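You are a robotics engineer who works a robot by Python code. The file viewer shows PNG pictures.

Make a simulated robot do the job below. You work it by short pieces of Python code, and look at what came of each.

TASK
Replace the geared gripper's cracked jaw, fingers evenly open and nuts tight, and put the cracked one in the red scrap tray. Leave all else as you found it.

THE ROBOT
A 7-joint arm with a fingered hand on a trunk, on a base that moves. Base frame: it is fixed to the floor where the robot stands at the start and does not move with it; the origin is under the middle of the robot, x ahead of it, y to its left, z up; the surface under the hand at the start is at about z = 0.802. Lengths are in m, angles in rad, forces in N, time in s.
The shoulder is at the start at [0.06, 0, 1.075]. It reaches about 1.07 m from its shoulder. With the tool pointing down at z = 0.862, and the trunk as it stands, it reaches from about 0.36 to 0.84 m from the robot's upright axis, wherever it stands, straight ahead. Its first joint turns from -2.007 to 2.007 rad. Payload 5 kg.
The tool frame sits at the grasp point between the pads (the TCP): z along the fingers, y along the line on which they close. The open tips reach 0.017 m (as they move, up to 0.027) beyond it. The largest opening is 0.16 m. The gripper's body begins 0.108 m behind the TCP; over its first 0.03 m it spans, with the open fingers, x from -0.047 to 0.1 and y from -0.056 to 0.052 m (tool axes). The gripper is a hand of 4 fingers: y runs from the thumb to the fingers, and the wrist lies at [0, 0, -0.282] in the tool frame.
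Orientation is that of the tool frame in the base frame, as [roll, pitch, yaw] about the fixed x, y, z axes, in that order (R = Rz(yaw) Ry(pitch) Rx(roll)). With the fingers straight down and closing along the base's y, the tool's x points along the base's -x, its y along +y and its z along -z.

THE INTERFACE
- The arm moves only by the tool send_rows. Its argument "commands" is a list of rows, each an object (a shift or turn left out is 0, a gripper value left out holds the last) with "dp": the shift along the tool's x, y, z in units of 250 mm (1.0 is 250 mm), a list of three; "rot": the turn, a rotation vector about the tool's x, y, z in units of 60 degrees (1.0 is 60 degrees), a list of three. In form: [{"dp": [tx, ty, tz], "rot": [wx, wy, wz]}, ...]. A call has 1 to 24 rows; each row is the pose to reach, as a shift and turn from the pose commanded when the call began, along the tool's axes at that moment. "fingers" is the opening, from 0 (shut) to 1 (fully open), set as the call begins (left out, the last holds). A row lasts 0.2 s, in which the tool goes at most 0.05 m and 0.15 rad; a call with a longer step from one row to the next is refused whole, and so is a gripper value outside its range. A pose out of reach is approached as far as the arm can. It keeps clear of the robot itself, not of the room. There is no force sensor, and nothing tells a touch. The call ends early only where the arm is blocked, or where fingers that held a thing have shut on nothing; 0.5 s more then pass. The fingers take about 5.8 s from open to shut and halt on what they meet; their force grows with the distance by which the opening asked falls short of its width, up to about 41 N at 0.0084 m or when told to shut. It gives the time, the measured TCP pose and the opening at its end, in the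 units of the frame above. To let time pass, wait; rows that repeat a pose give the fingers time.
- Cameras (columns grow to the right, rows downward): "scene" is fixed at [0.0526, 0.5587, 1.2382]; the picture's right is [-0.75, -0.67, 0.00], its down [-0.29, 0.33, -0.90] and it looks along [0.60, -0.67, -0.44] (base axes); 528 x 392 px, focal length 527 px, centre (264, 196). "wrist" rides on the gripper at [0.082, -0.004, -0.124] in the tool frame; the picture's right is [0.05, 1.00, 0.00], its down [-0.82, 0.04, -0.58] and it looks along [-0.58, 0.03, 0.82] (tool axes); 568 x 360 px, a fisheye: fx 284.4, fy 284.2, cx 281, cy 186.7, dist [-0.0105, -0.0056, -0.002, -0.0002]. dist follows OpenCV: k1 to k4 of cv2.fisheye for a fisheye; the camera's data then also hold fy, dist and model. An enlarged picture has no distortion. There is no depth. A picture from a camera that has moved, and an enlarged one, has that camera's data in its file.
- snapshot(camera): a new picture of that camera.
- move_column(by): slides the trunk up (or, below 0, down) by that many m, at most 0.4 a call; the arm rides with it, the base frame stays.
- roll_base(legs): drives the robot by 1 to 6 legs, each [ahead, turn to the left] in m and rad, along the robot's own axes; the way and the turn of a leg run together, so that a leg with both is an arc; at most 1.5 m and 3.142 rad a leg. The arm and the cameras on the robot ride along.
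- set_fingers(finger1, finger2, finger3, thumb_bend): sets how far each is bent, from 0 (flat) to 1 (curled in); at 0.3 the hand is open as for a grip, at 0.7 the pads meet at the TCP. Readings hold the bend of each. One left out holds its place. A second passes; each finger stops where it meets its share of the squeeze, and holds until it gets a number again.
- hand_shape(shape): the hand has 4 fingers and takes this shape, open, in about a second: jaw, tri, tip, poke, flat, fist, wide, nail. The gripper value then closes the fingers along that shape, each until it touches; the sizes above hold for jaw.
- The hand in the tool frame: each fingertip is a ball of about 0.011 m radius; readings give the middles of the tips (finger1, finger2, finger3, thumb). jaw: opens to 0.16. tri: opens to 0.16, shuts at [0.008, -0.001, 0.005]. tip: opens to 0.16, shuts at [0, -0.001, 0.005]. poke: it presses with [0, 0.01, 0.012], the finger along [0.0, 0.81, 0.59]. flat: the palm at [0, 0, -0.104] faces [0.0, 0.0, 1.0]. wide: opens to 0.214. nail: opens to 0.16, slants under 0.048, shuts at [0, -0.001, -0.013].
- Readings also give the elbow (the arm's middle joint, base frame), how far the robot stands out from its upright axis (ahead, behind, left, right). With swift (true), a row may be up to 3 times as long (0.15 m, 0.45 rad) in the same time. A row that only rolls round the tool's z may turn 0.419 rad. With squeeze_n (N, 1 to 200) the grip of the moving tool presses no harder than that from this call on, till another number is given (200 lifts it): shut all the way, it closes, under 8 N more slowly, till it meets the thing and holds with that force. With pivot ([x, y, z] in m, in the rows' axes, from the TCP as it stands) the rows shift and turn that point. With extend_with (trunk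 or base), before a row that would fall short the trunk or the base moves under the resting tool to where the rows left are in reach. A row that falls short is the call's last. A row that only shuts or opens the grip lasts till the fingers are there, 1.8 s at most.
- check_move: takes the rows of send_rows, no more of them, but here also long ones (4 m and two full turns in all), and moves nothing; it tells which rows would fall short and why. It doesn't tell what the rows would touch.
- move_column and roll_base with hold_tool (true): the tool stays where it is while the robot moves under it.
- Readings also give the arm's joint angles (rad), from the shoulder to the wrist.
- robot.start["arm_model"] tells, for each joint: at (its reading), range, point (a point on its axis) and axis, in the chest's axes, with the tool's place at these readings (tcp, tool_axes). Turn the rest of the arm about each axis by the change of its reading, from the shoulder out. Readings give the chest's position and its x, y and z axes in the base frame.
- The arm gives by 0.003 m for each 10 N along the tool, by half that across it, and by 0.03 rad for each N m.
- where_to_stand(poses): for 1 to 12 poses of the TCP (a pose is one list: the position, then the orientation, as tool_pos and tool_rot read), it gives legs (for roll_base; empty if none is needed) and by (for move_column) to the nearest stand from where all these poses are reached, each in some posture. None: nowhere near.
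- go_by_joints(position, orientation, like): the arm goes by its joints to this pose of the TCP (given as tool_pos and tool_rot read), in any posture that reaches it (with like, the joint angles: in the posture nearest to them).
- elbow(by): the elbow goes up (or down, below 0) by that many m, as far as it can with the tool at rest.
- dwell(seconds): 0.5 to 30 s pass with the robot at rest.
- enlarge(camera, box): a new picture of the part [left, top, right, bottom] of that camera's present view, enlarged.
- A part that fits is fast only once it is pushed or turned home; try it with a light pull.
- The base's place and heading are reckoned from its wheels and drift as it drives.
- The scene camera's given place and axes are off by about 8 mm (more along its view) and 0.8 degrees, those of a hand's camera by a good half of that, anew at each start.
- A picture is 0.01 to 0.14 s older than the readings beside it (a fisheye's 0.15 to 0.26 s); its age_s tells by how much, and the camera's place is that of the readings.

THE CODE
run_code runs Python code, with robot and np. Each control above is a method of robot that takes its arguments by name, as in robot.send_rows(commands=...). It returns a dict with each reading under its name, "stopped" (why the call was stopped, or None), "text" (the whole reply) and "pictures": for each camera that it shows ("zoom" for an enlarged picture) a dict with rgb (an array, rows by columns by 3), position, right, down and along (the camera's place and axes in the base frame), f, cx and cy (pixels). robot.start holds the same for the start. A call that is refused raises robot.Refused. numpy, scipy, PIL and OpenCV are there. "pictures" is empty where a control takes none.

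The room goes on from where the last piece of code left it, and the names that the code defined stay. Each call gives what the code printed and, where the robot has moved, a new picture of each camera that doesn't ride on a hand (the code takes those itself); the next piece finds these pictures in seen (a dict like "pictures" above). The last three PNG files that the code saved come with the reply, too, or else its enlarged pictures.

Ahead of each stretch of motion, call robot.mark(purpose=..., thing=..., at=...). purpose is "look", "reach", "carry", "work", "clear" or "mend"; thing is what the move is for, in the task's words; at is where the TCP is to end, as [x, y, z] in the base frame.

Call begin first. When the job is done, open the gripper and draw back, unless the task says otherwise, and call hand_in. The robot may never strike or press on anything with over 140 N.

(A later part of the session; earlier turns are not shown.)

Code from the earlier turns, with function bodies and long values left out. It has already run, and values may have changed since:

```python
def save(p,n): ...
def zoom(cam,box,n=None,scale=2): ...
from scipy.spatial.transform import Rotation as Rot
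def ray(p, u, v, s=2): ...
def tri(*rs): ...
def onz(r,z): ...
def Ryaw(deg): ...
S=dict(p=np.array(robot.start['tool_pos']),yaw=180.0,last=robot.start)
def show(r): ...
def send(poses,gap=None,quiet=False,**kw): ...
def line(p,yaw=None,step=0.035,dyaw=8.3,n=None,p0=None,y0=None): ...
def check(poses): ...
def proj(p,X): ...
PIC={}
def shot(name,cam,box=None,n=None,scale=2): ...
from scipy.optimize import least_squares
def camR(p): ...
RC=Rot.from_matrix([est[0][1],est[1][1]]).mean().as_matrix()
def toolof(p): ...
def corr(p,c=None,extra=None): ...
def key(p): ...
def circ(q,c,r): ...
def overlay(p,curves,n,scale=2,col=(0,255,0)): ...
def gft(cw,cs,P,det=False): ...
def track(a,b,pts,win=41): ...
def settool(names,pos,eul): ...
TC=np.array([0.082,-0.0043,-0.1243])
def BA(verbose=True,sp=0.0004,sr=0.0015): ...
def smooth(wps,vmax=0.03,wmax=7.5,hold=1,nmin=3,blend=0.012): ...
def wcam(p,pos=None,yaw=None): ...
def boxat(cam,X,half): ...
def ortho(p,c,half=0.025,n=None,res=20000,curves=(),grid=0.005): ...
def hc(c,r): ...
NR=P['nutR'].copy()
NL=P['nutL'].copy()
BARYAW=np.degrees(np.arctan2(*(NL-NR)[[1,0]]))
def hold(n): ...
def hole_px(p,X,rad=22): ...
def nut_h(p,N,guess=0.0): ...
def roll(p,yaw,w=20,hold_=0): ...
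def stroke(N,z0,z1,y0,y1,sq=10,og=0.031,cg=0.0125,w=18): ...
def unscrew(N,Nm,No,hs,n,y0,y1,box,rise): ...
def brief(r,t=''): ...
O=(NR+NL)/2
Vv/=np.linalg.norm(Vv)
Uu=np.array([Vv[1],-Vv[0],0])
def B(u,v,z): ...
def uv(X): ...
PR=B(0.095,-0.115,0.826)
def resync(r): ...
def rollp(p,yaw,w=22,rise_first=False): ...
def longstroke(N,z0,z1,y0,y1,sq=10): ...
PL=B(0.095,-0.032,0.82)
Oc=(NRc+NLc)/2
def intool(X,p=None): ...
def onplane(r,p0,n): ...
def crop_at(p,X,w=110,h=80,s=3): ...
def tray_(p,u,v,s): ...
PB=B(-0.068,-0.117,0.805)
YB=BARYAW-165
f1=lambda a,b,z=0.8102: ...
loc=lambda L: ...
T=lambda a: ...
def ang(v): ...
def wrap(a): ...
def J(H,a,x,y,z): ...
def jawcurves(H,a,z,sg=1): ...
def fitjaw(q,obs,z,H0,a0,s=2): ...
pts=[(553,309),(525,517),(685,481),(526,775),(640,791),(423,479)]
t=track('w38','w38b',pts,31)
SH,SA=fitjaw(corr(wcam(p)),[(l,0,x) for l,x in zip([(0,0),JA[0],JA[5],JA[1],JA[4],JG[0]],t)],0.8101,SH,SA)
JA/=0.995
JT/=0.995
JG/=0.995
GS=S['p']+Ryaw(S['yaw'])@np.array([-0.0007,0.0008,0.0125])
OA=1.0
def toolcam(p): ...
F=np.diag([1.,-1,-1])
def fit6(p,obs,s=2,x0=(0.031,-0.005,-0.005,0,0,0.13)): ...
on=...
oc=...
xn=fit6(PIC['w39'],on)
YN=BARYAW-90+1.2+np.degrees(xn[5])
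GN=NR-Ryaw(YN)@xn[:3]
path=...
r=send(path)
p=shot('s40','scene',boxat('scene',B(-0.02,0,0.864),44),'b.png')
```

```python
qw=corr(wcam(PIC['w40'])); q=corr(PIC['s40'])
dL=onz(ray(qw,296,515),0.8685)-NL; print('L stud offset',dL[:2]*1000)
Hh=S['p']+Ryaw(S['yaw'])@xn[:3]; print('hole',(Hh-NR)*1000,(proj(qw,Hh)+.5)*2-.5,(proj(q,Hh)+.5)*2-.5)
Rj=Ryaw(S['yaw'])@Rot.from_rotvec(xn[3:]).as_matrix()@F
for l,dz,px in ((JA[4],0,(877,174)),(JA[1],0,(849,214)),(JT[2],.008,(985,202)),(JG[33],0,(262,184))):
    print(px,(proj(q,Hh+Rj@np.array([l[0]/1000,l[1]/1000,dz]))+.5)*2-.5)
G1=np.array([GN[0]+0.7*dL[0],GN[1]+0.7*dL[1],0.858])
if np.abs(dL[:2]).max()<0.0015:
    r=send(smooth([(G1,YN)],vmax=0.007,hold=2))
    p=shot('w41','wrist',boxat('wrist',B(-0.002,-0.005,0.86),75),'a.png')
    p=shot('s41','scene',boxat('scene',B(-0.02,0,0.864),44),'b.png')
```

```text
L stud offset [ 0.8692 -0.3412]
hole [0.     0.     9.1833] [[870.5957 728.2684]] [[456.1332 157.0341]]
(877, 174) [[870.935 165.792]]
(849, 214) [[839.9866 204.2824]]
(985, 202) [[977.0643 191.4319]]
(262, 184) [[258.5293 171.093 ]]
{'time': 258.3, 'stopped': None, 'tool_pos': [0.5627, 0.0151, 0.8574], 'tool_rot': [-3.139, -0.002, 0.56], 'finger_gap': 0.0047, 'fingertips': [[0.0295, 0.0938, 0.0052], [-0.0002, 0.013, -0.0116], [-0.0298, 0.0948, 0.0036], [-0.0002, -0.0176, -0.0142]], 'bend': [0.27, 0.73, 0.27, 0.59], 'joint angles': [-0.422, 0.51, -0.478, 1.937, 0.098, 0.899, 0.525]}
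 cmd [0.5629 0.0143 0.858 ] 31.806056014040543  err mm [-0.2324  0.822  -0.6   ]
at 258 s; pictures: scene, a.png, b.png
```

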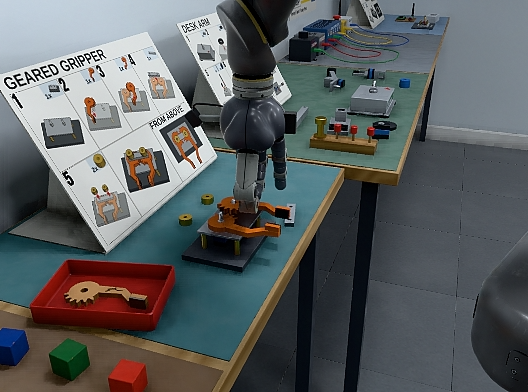

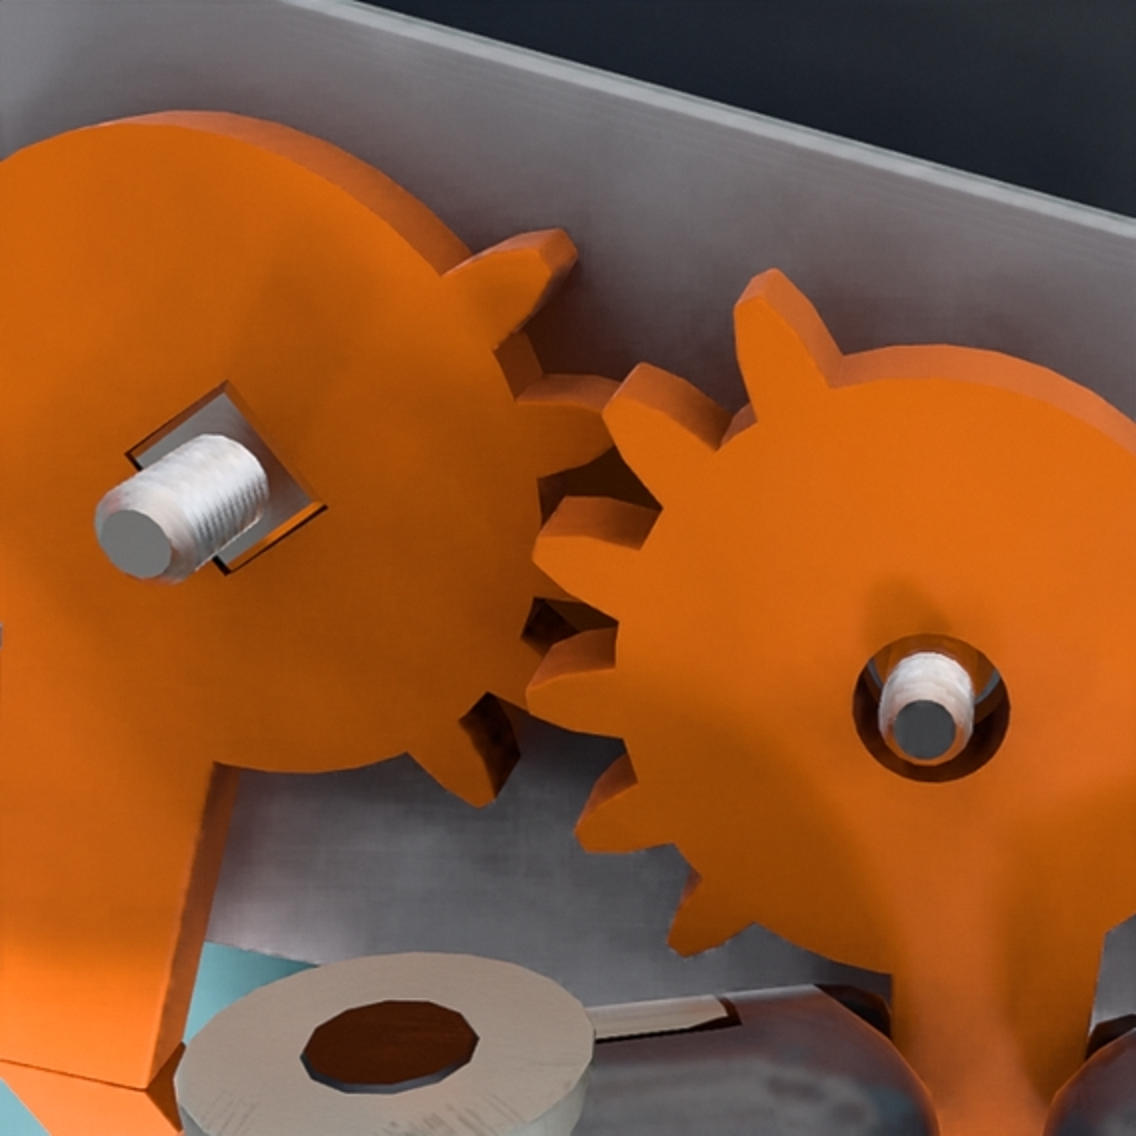

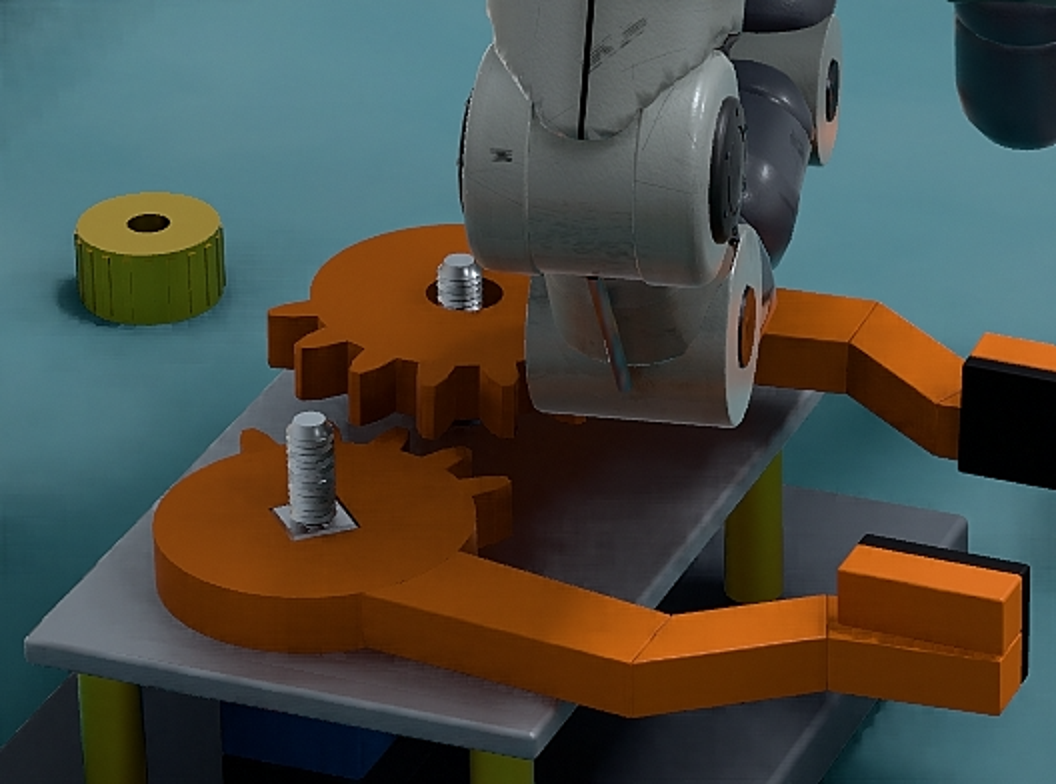

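```python
qw=corr(wcam(PIC['w41'])); q=corr(PIC['s41'])
o,d=ray(q,464.5,292); t=((NR-o)[:2]@d[:2])/(d[:2]@d[:2]); X=o+t*d; print('scene hole',X,(X-NR)*1000)
zt=X[2]; st=onz(ray(qw,923,729),0.8685+0.8645-zt); hh=onz(ray(qw,931.5,707.5),0.8645); e=st-hh; e[2]=0; print('stud-hole',e*1000)
sl=onz(ray(qw,135,543),0.8685+0.8645-zt); print('bar angle in cmd',ang(sl-st),np.linalg.norm(sl-st))
G2=S['p']+e; G2[2]=0.8470
r=send([(S['p']+e-[0,0,0.0007],YN)]+line(G2,p0=S['p']+e-[0,0,0.0007],n=6)+[(G2,YN)]*2)
p=shot('w42','wrist',boxat('wrist',B(-0.002,-0.005,0.854),80),'a.png')
p=shot('s42','scene',boxat('scene',B(-0.025,0,0.86),46),'b.png')
```

```text
scene hole [0.5857 0.0364 0.8635] [ -0.4004  -0.4063 -10.7793]
stud-hole [0.28   0.5516 0.    ]
bar angle in cmd 110.9358963087095 0.047176542936103696
{'time': 260.2, 'stopped': None, 'tool_pos': [0.5627, 0.0154, 0.8482], 'tool_rot': [-3.139, -0.004, 0.56], 'finger_gap': 0.0052, 'fingertips': [[0.0295, 0.0938, 0.0052], [-0.0002, 0.013, -0.0116], [-0.0298, 0.0948, 0.0036], [-0.0001, -0.0177, -0.0139]], 'bend': [0.27, 0.73, 0.27, 0.58], 'joint angles': [-0.415, 0.525, -0.469, 1.941, 0.117, 0.876, 0.524]}
 cmd [0.5632 0.0148 0.847 ] 31.806056014040543  err mm [-0.5123  0.5703  1.2   ]
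at 260 s; pictures: scene, a.png, b.png
```

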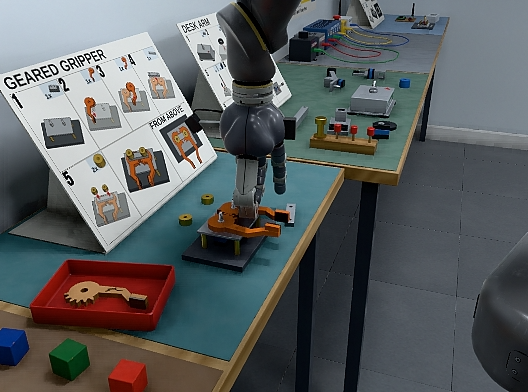

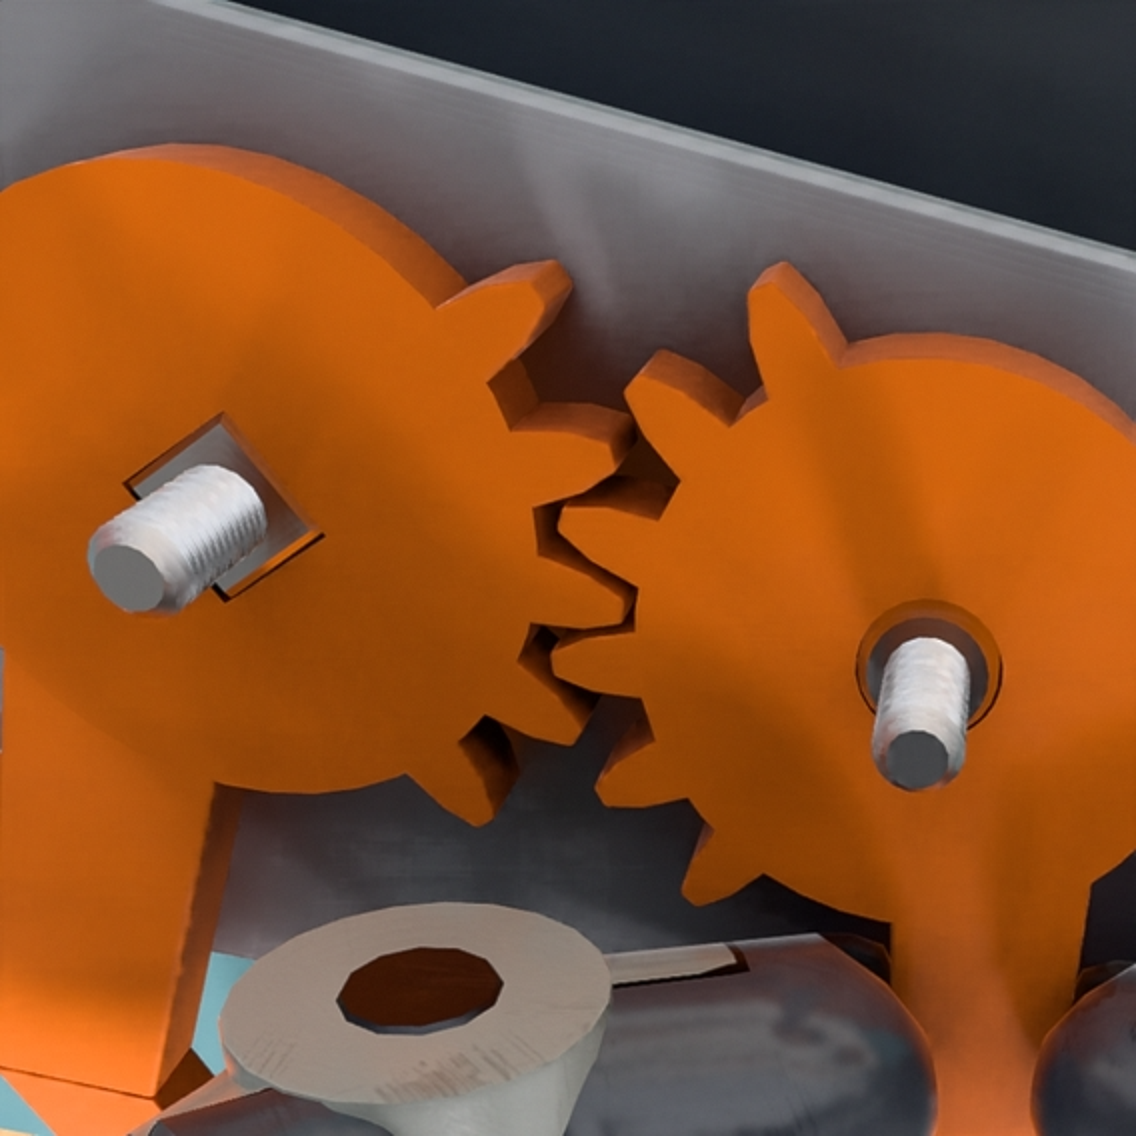

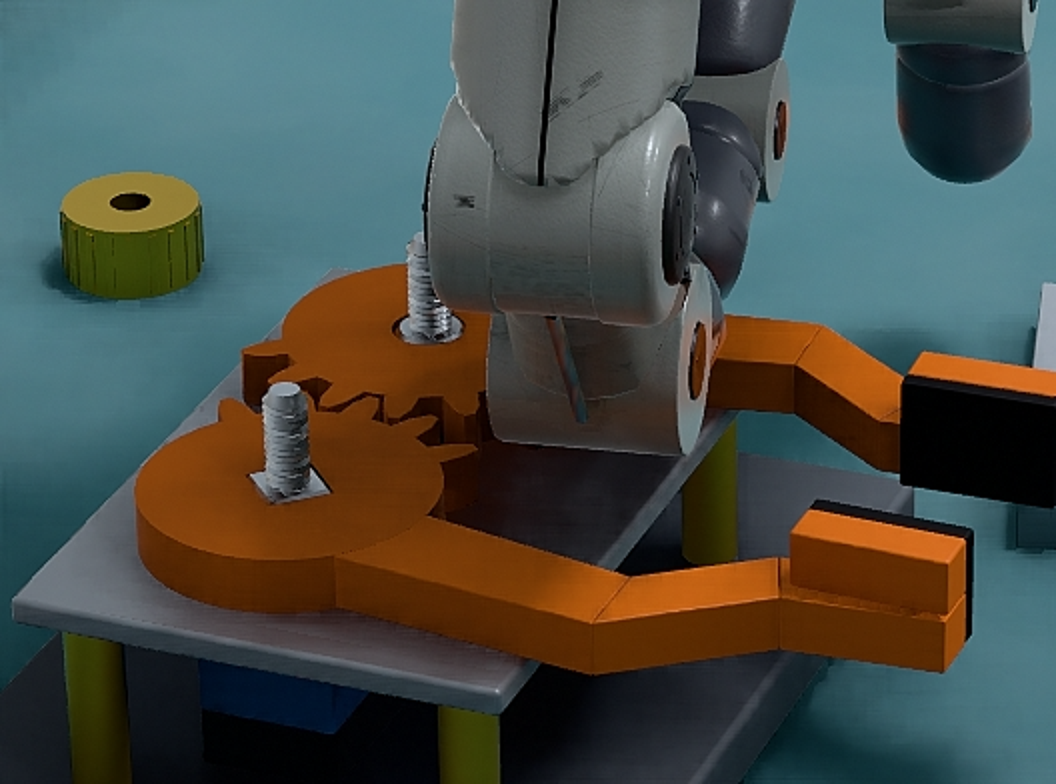

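```python
robot.mark(purpose='clear',thing='new jaw',at=(G2+[0,0,0.035]).tolist())
r=send([(G2+[0,0,0.0008],YN)]*4,gap=0.018)
p=shot('w43','wrist',boxat('wrist',B(-0.002,-0.005,0.854),80),'a.png',scale=1)
if not r['stopped']:
    robot.mark(purpose='reach',thing='bar',at=PB.tolist())
    path=smooth([((G2[0],G2[1],0.882),YN),((PB+G2)/2*[1,1,0]+[0,0,0.886],YB+42),(PB+[0,0,0.062],YB+5),(PB+[0,0,0.014],YB)],vmax=0.02,wmax=8.2,hold=3,blend=0.012)
    r=send(path)
    p=shot('w44','wrist',boxat('wrist',PB+[0,0,0.005],85),'b.png')
    p=shot('s44','scene',boxat('scene',B(-0.035,0,0.856),46))
    overlay(p,jawcurves(NL,BARYAW-90-1.4,0.8539,-1)[:1]+jawcurves(NR,BARYAW-90+1.4,0.8539,1)[:3],'c.png')
```

```text
{'time': 262.0, 'stopped': None, 'tool_pos': [0.5633, 0.0154, 0.8476], 'tool_rot': [-3.139, -0.002, 0.56], 'finger_gap': 0.018, 'fingertips': [[0.03, 0.1256, -0.0153], [-0.0002, 0.0203, -0.0118], [-0.0296, 0.1237, -0.0143], [0.0003, -0.0212, -0.0143]], 'bend': [0.02, 0.71, 0.02, 0.56], 'joint angles': [-0.414, 0.529, -0.468, 1.941, 0.119, 0.874, 0.524]}
 cmd [0.5632 0.0148 0.8478] 31.806056014040543  err mm [ 0.0877  0.5703 -0.2   ]
{'time': 265.7, 'stopped': None, 'tool_pos': [0.5565, -0.074, 0.817], 'tool_rot': [-3.141, 0.006, -0.935], 'finger_gap': 0.018, 'fingertips': [[0.03, 0.1256, -0.0153], [-0.0002, 0.0203, -0.0118], [-0.0297, 0.1252, -0.0154], [0.0003, -0.0212, -0.0143]], 'bend': [0.02, 0.71, 0.01, 0.56], 'joint angles': [-0.476, 0.691, -0.78, 1.95, 0.445, 0.923, 1.559]}
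 cmd [ 0.5568 -0.0747  0.8184] -53.59225635465684  err mm [-0.2742  0.6785 -1.4   ]
at 266 s; pictures: scene, a.png, b.png, c.png
```

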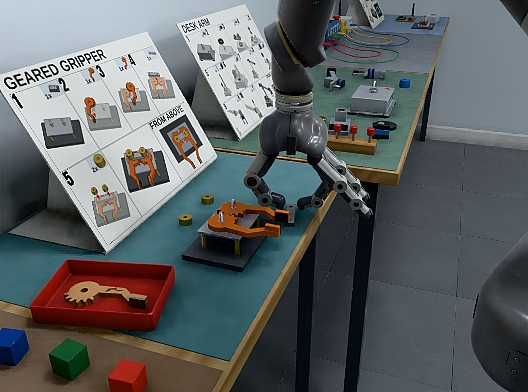

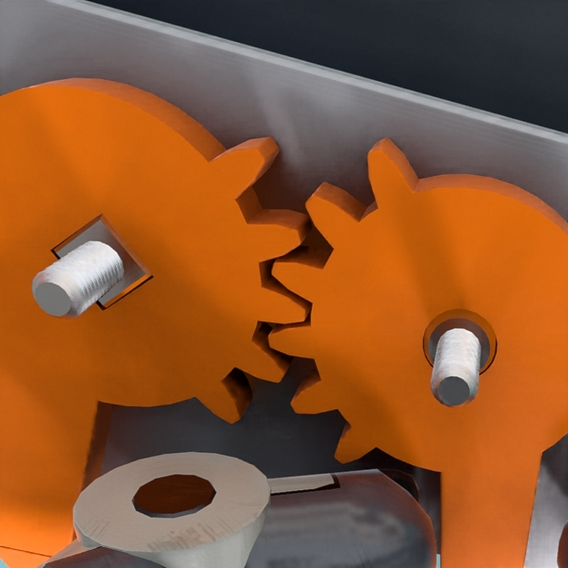

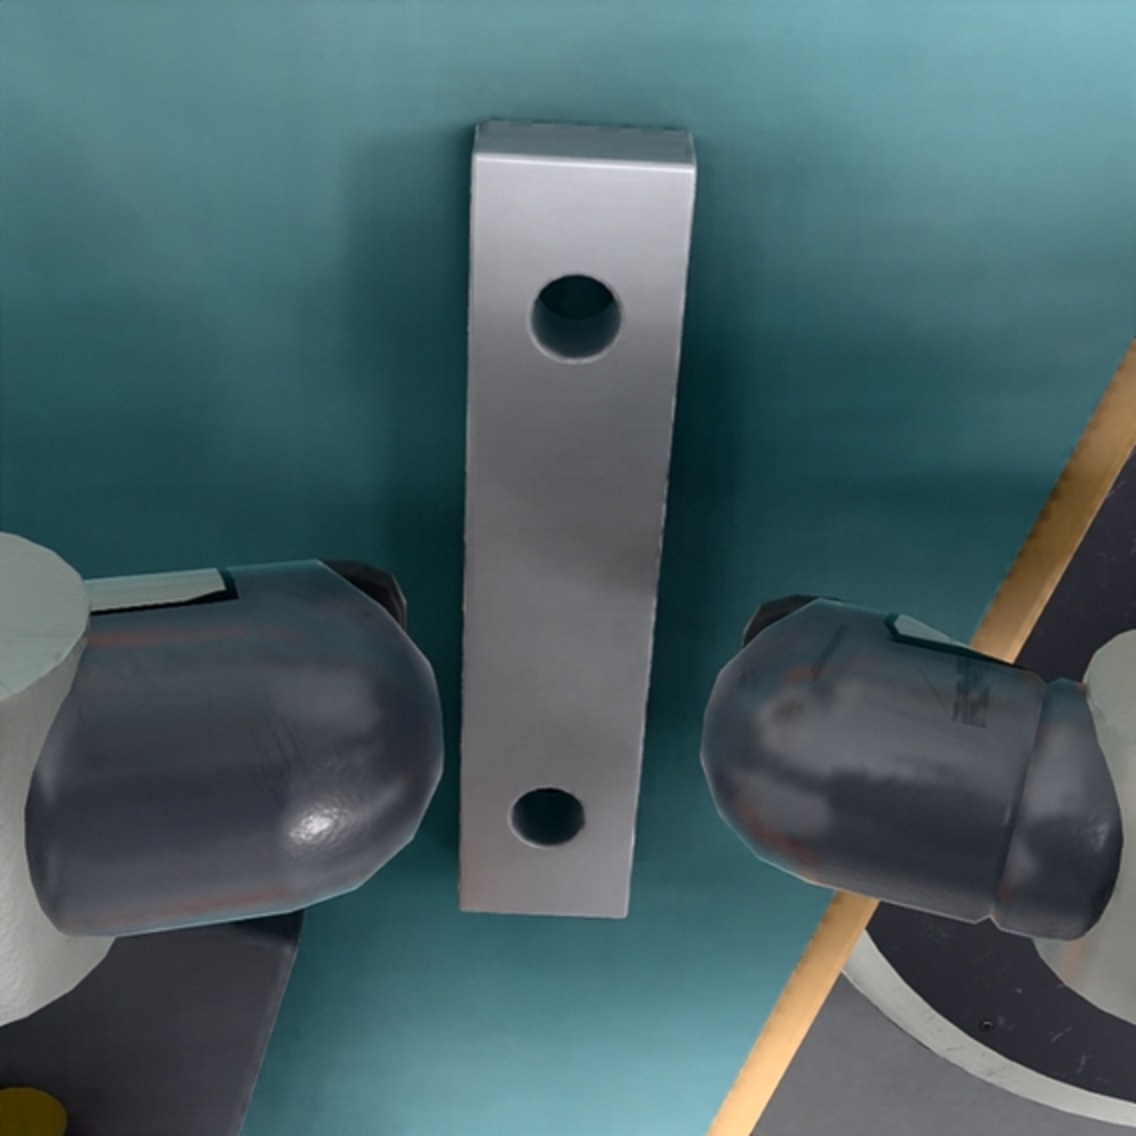

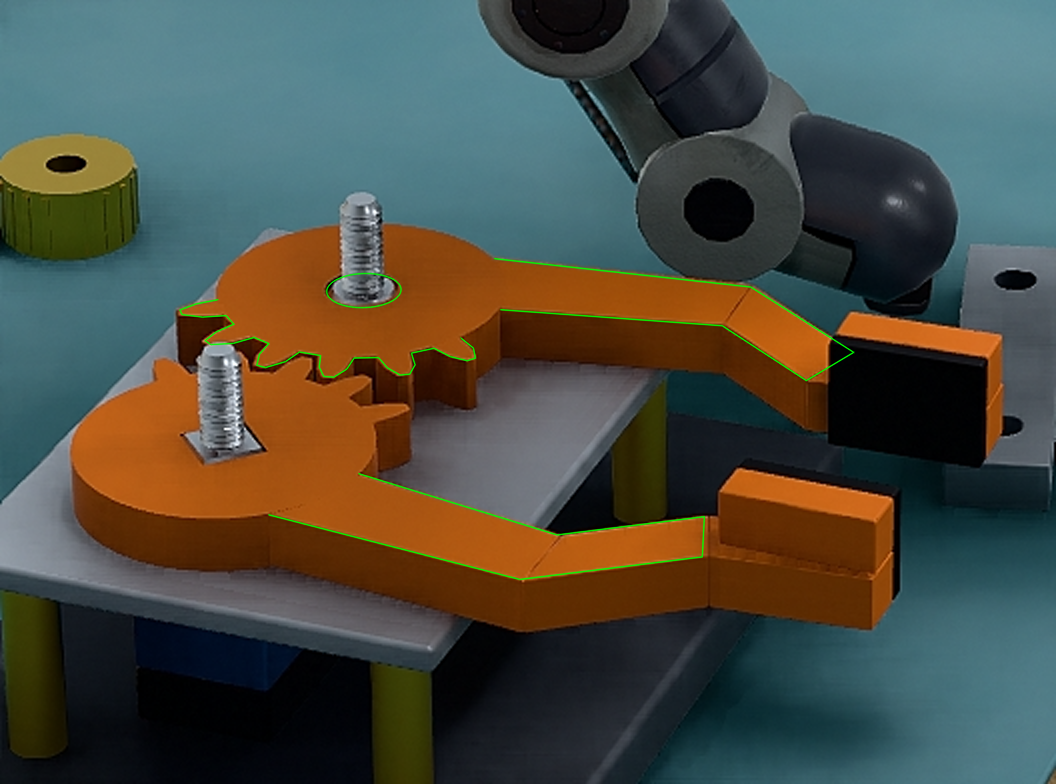

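```python
qw=corr(wcam(PIC['w44'])); h1=onz(ray(qw,576,319),0.8105); h2=onz(ray(qw,546,818),0.8105); c=(h1+h2)/2; print(intool(c)*1000,ang(h1-h2),np.linalg.norm(h1-h2))
G=c-Ryaw(YB)@np.array([0,0.0003,0]); G[2]=0.8053
r=send(line(G,n=3))
r=send(hold(1),gap=0,squeeze_n=14)
robot.mark(purpose='carry',thing='bar, back onto the studs',at=[float(Oc[0]),float(Oc[1]),0.857])
r=send([(G+[0,0,h],S['yaw']) for h in (0.004,0.011,0.019,0.027)])
p=shot('w45','wrist',boxat('wrist',S['p']+[0,0,0.005],85),'b.png',scale=1)
if not r['stopped'] and r['finger_gap']>0.004:
    path=smooth([(G+[0,0,0.07],YB+10),(B(-0.06,-0.108,0.894),YB+45),((Oc[0],Oc[1],0.896),BARYAW-12),((Oc[0],Oc[1],0.8765),BARYAW)],vmax=0.02,wmax=8.5,hold=0,blend=0.012)
    print(len(path))
    r=send(path+[path[-1]]*max(0,24-len(path)))
    r=robot.dwell(seconds=0.5)
    p=shot('w46','wrist',boxat('wrist',S['p']+[0.0,0.008,0.002],90),'a.png')
    p=shot('s46','scene',boxat('scene',O-[0,0,0.004],44),'c.png')
```

```text
[ 0.1334 -0.8184  7.9   ] -53.895481335311764 0.04752133111340218
{'time': 266.6, 'stopped': None, 'tool_pos': [0.5579, -0.0723, 0.8043], 'tool_rot': [3.141, 0.006, -0.933], 'finger_gap': 0.018, 'fingertips': [[0.03, 0.1256, -0.0153], [-0.0002, 0.0203, -0.0118], [-0.0297, 0.1252, -0.0154], [0.0003, -0.0212, -0.0143]], 'bend': [0.02, 0.71, 0.01, 0.56], 'joint angles': [-0.461, 0.716, -0.761, 1.948, 0.475, 0.901, 1.552]}
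 cmd [ 0.5578 -0.0741  0.8053] -53.59225635465684  err mm [ 0.1465  1.8221 -1.    ]
{'time': 267.7, 'stopped': None, 'tool_pos': [0.5577, -0.0727, 0.8048], 'tool_rot': [-3.141, 0.006, -0.935], 'finger_gap': 0.0083, 'fingertips': [[0.0307, 0.1171, -0.0094], [-0.0004, 0.0145, -0.0119], [-0.0299, 0.1205, -0.0107], [0.0, -0.0186, -0.014]], 'bend': [0.08, 0.73, 0.06, 0.58], 'joint angles': [-0.463, 0.714, -0.761, 1.948, 0.476, 0.901, 1.552]}
 cmd [ 0.5578 -0.0741  0.8053] -53.59225635465684  err mm [-0.0535  1.4221 -0.5   ]
{'time': 269.0, 'stopped': None, 'tool_pos': [0.557, -0.0731, 0.8325], 'tool_rot': [-3.141, 0.006, -0.935], 'finger_gap': 0.006, 'fingertips': [[0.0305, 0.1007, 0.002], [-0.0004, 0.0139, -0.0107], [-0.0298, 0.0958, 0.0037], [0.0005, -0.0176, -0.0127]], 'bend': [0.23, 0.73, 0.26, 0.59], 'joint angles': [-0.492, 0.668, -0.801, 1.944, 0.412, 0.953, 1.573]}
 cmd [ 0.5578 -0.0741  0.8323] -53.59225635465684  err mm [-0.7535  1.0221  0.2   ]
22
{'time': 274.0, 'stopped': None, 'tool_pos': [0.5771, 0.0597, 0.8765], 'tool_rot': [3.137, -0.003, 1.946], 'finger_gap': 0.0061, 'fingertips': [[0.0303, 0.0938, 0.0056], [-0.0004, 0.0139, -0.0107], [-0.0305, 0.0947, 0.0037], [0.0005, -0.0176, -0.0127]], 'bend': [0.27, 0.73, 0.28, 0.59], 'joint angles': [-0.227, 0.471, -0.14, 1.873, -0.155, 0.935, -0.583]}
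 cmd [0.5771 0.0591 0.8765] 111.40774364534316  err mm [0.043  0.5994 0.    ]
at 275 s; pictures: scene, b.png, a.png, c.png
```

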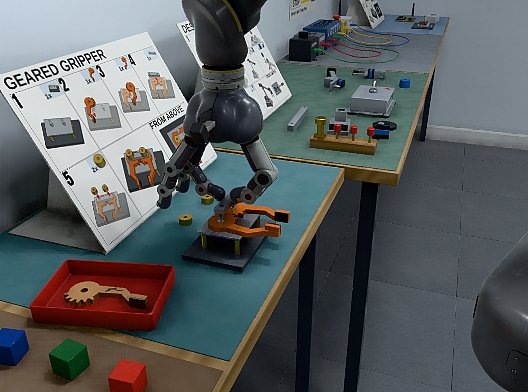

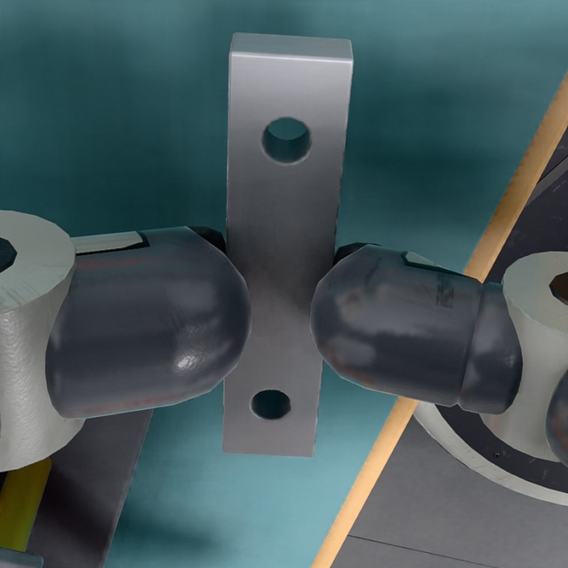

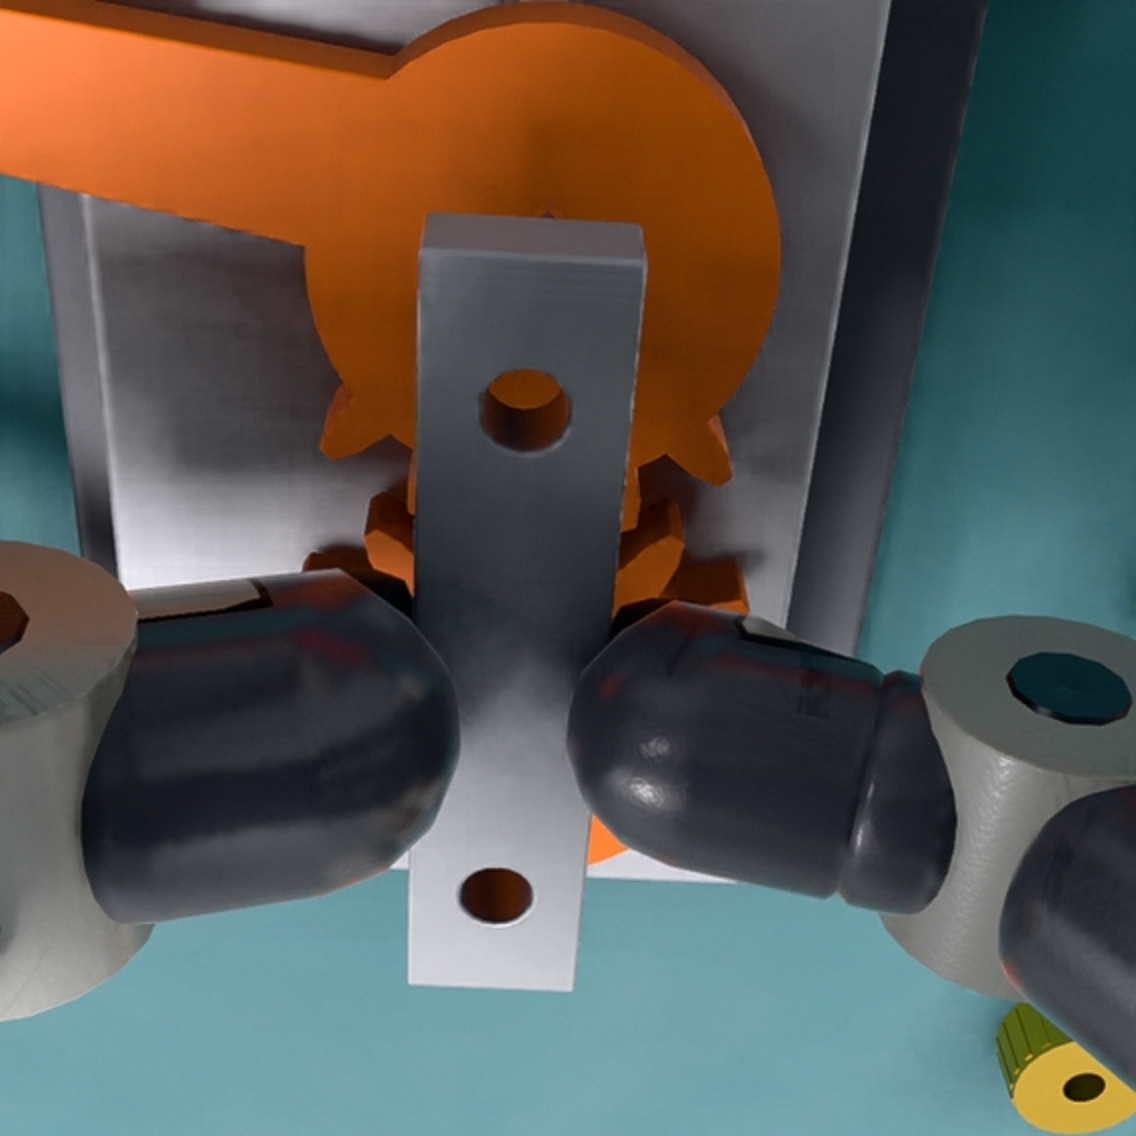

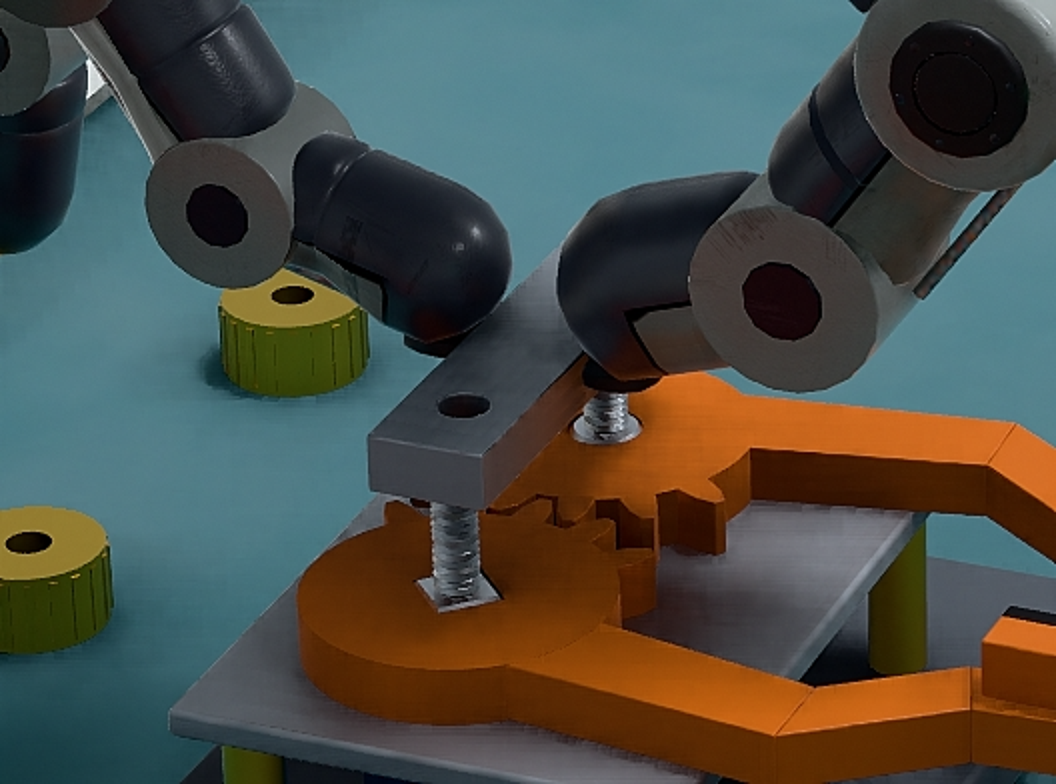

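```python
qw=corr(wcam(PIC['w46'])); q=corr(PIC['s46'])
for zt in (0.881,0.882,0.883):
    h1=onz(ray(qw,525,411),zt); h2=onz(ray(qw,496,896),zt); print(zt,uv(h1)*1000,uv(h2)*1000,np.linalg.norm(h1-h2),ang(h1-h2),'scene',uv(onz(ray(q,464,406),zt))*1000)
for l,px in ((JA[0],(305,246)),(JA[5],(392,79))):
    print((uv(onz(ray(qw,*px),0.8539))-uv(J(NL,BARYAW-90-1.4,l[0],-l[1],0.8539)))*1000)
# same features when the bar was on the studs (w28)
q8=corr(wcam(PIC['w28'])); h1=onz(ray(q8,581,283),0.8618+0.0055); h2=onz(ray(q8,546,809),0.8618+0.0055); print('ref',uv(h1)*1000,uv(h2)*1000,ang(h1-h2))
print((uv(onz(ray(q8,302,179),0.8539))-uv(J(NL,BARYAW-90-1.4,JA[0][0],-JA[0][1],0.8539)))*1000,uv(onz(ray(q8,586,297),0.8685))*1000,uv(onz(ray(q8,550,832),0.8685))*1000)
print('plate edge',ang(onz(ray(qw,84,200),0.846)-onz(ray(qw,119,560),0.846)),ang(onz(ray(q8,38,125),0.846)-onz(ray(q8,77,425),0.846)))
```

```text
0.881 [ -1.1064  23.9935 881.    ] [ -1.324  -23.4621 881.    ] 0.04745619047411737 111.14504200262473 scene [ -2.2012  24.4459 881.    ]
0.882 [ -1.1218  24.4521 882.    ] [ -1.3374 -22.5764 882.    ] 0.04702902387694123 111.14504200262472 scene [ -3.0421  26.2099 882.    ]
0.883 [ -1.1372  24.9107 883.    ] [ -1.3509 -21.6907 883.    ] 0.046601857279765 111.1450420026246 scene [ -3.8829  27.9739 883.    ]
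[-0.0715  0.7159  0.    ]
[0.6281 0.651  0.    ]
ref [  0.4502  24.9343 867.3   ] [  0.0752 -22.1296 867.3   ] 110.95124718341333
[0.3378 0.6681 0.    ] [  0.813   24.4935 868.5   ] [  0.4893 -23.5608 868.5   ]
plate edge 110.9689692581977 111.63176415280891
at 275 s; pictures: none, as the robot has not moved
```

```python
G=S['p']+0.00155*Uu+0.00045*Vv
path=[(np.array([G[0],G[1],z]),BARYAW+0.1) for z in (0.8755,0.8745,0.873,0.871,0.869,0.867,0.866,0.866)]
r=send(path)
p=shot('w47','wrist',boxat('wrist',S['p']+[0.0,0.008,0.002],90),'a.png')
p=shot('s47','scene',boxat('scene',O-[0,0,0.004],44),'c.png')
```

```text
{'time': 276.2, 'stopped': None, 'tool_pos': [0.578, 0.062, 0.8658], 'tool_rot': [3.137, -0.003, 1.944], 'finger_gap': 0.0061, 'fingertips': [[0.0303, 0.0938, 0.0056], [-0.0004, 0.0139, -0.0107], [-0.0305, 0.0947, 0.0037], [0.0005, -0.0176, -0.0127]], 'bend': [0.27, 0.73, 0.28, 0.59], 'joint angles': [-0.227, 0.49, -0.136, 1.871, -0.147, 0.913, -0.574]}
 cmd [0.5783 0.0601 0.866 ] 111.50774364534315  err mm [-0.3358  1.9147 -0.2   ]
at 276 s; pictures: scene, a.png, c.png
```

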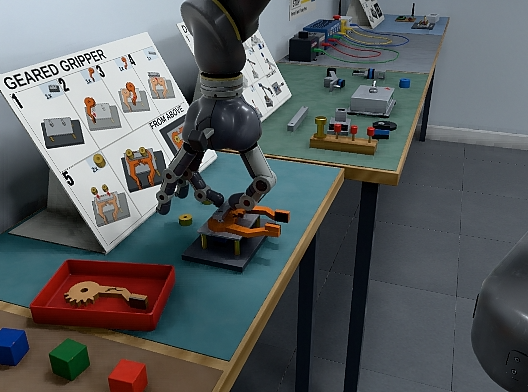

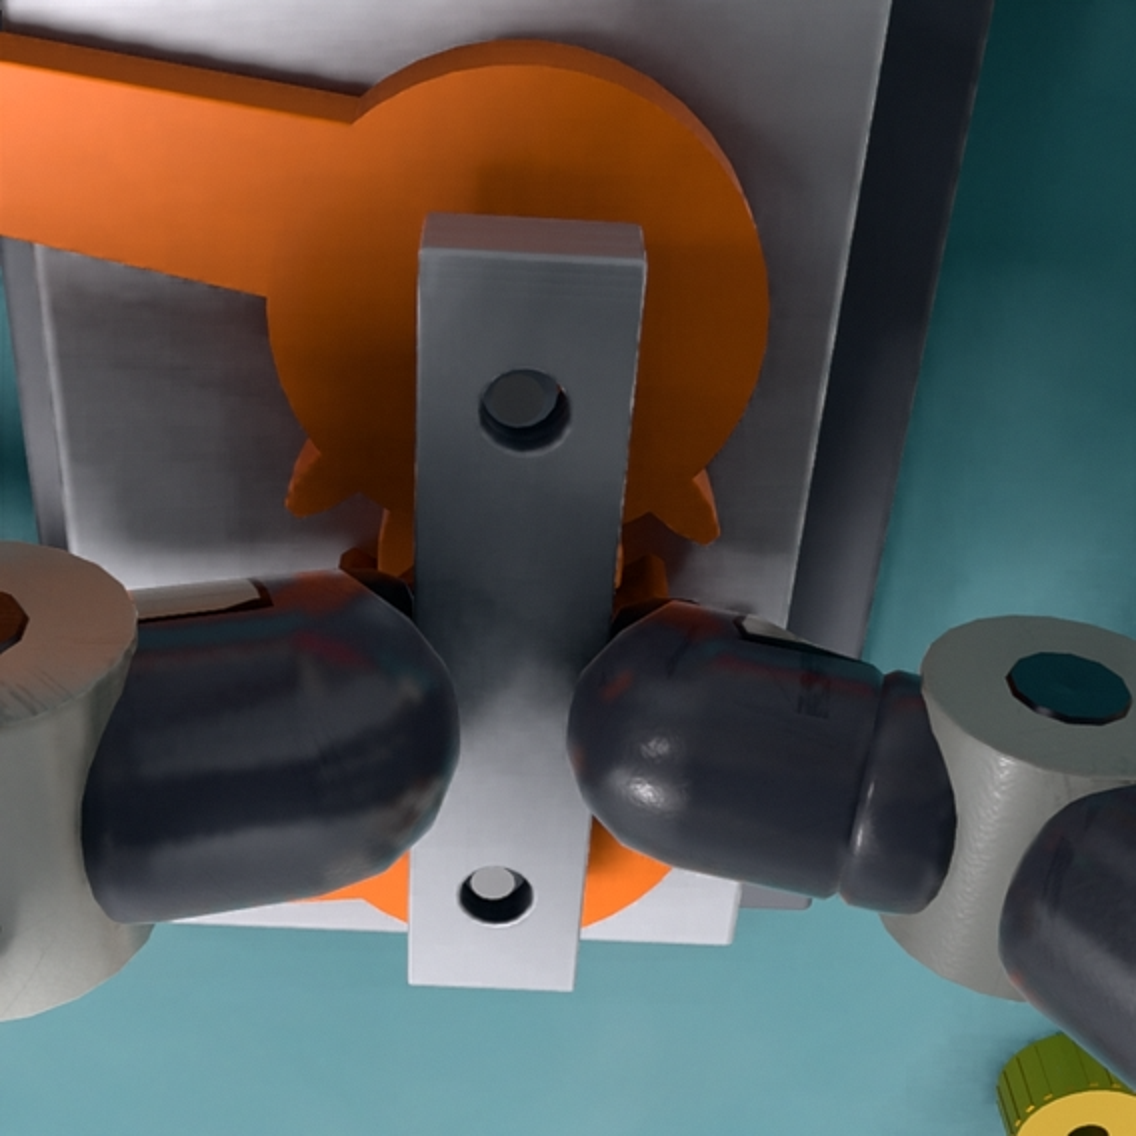

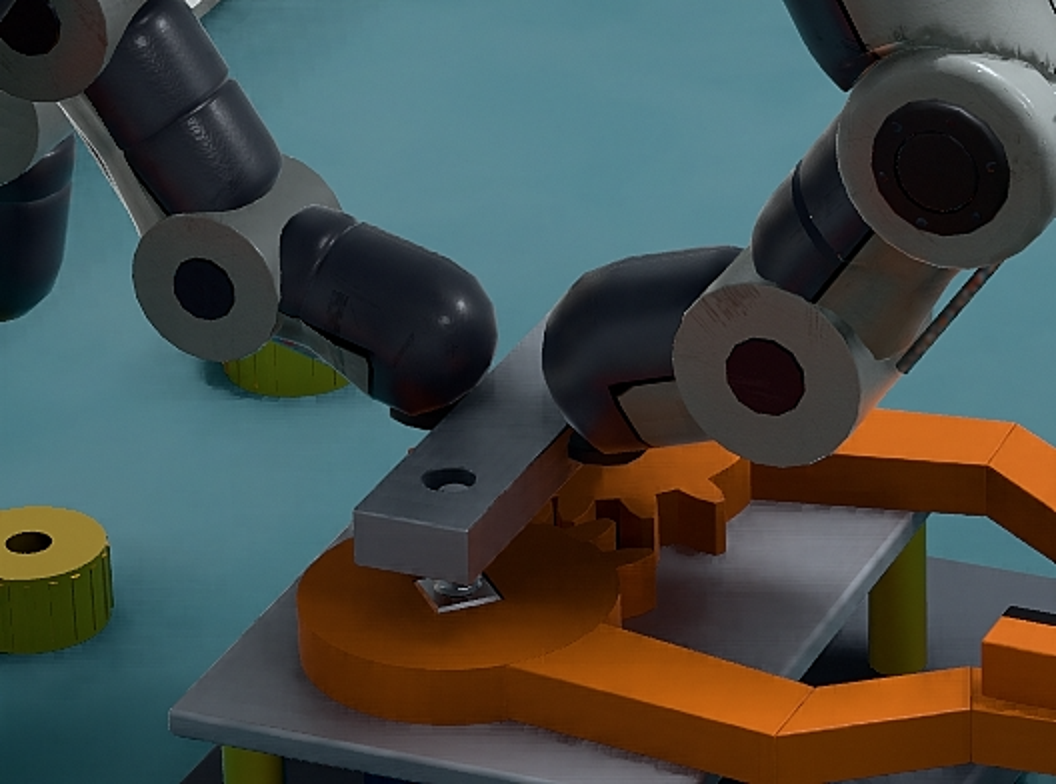

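```python
G=S['p']-0.0003*Uu; G[2]=0.8567
r=send(line(G,n=4))
robot.mark(purpose='clear',thing='bar',at=(G+[0,0,0.03]).tolist())
r=send([(G+[0,0,0.0008],S['yaw'])]*4,gap=0.026)
p=shot('s48','scene',boxat('scene',O-[0,0,0.004],44),'b.png',scale=1)
p=shot('s48n','scene',boxat('scene',(PL+PR)/2*[1,1,0]+[0,0,0.81],44))
def nutpos(p,X):
    b=hole_px(p,np.array([X[0],X[1],0.814])); return None if b is None else onz(ray(corr(p),b[0],b[1],1),0.814)
print(nutpos(p,PL),PL,nutpos(PIC['s46'],PR),PR)
if not r['stopped']:
    robot.mark(purpose='reach',thing='second nut',at=[float(PL[0]),float(PL[1]),0.809])
    path=smooth([(G+[0,0,0.032],BARYAW+3),(B(0.07,-0.024,0.887),BARYAW+75),((PL[0],PL[1],0.865),BARYAW+90),((PL[0],PL[1],0.822),BARYAW+90)],vmax=0.02,wmax=8.2,hold=3,blend=0.012)
    r=send(path)
    p=shot('w49','wrist',boxat('wrist',[PL[0],PL[1],0.814],50))
    c=np.array([PL[0],PL[1],0.814]); ortho(p,c,0.025,'a.png',curves=[hc(c,0.011),hc(c,0.0033)]);
    p=shot('s49','scene',boxat('scene',B(0.03,0,0.845),55),'c.png')
```

```text
{'time': 277.2, 'stopped': None, 'tool_pos': [0.5785, 0.0606, 0.8582], 'tool_rot': [3.137, -0.003, 1.944], 'finger_gap': 0.0061, 'fingertips': [[0.0303, 0.0938, 0.0056], [-0.0004, 0.0139, -0.0107], [-0.0305, 0.0947, 0.0037], [0.0005, -0.0176, -0.0127]], 'bend': [0.27, 0.73, 0.28, 0.59], 'joint angles': [-0.225, 0.503, -0.134, 1.878, -0.138, 0.89, -0.569]}
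 cmd [0.5781 0.06   0.8567] 111.50774364534315  err mm [0.4435 0.6242 1.5   ]
{'time': 279.2, 'stopped': None, 'tool_pos': [0.5772, 0.0605, 0.8576], 'tool_rot': [3.137, -0.003, 1.944], 'finger_gap': 0.0255, 'fingertips': [[0.0301, 0.1185, -0.009], [-0.0005, 0.0236, -0.0113], [-0.0296, 0.1249, -0.0141], [0.0002, -0.0266, -0.0144]], 'bend': [0.06, 0.69, 0.02, 0.54], 'joint angles': [-0.225, 0.504, -0.133, 1.878, -0.136, 0.89, -0.571]}
 cmd [0.5781 0.06   0.8575] 111.50774364534315  err mm [-0.8565  0.5242  0.1   ]
[0.678  0.0625 0.814 ] [0.6775 0.064  0.82  ] [ 0.7087 -0.0171  0.814 ] [ 0.7078 -0.0133  0.826 ]
{'time': 283.1, 'stopped': None, 'tool_pos': [0.677, 0.0647, 0.8212], 'tool_rot': [3.132, 0.003, -2.767], 'finger_gap': 0.0255, 'fingertips': [[0.0297, 0.1189, -0.0101], [-0.0005, 0.0236, -0.0113], [-0.0296, 0.1249, -0.0141], [0.0002, -0.0266, -0.0144]], 'bend': [0.05, 0.69, 0.02, 0.54], 'joint angles': [0.026, 0.77, 0.183, 1.515, -0.431, 1.018, -2.009]}
 cmd [0.6775 0.064  0.822 ] 201.40774364534315  err mm [-0.503   0.7475 -0.8   ]
at 283 s; pictures: scene, b.png, a.png, c.png
```

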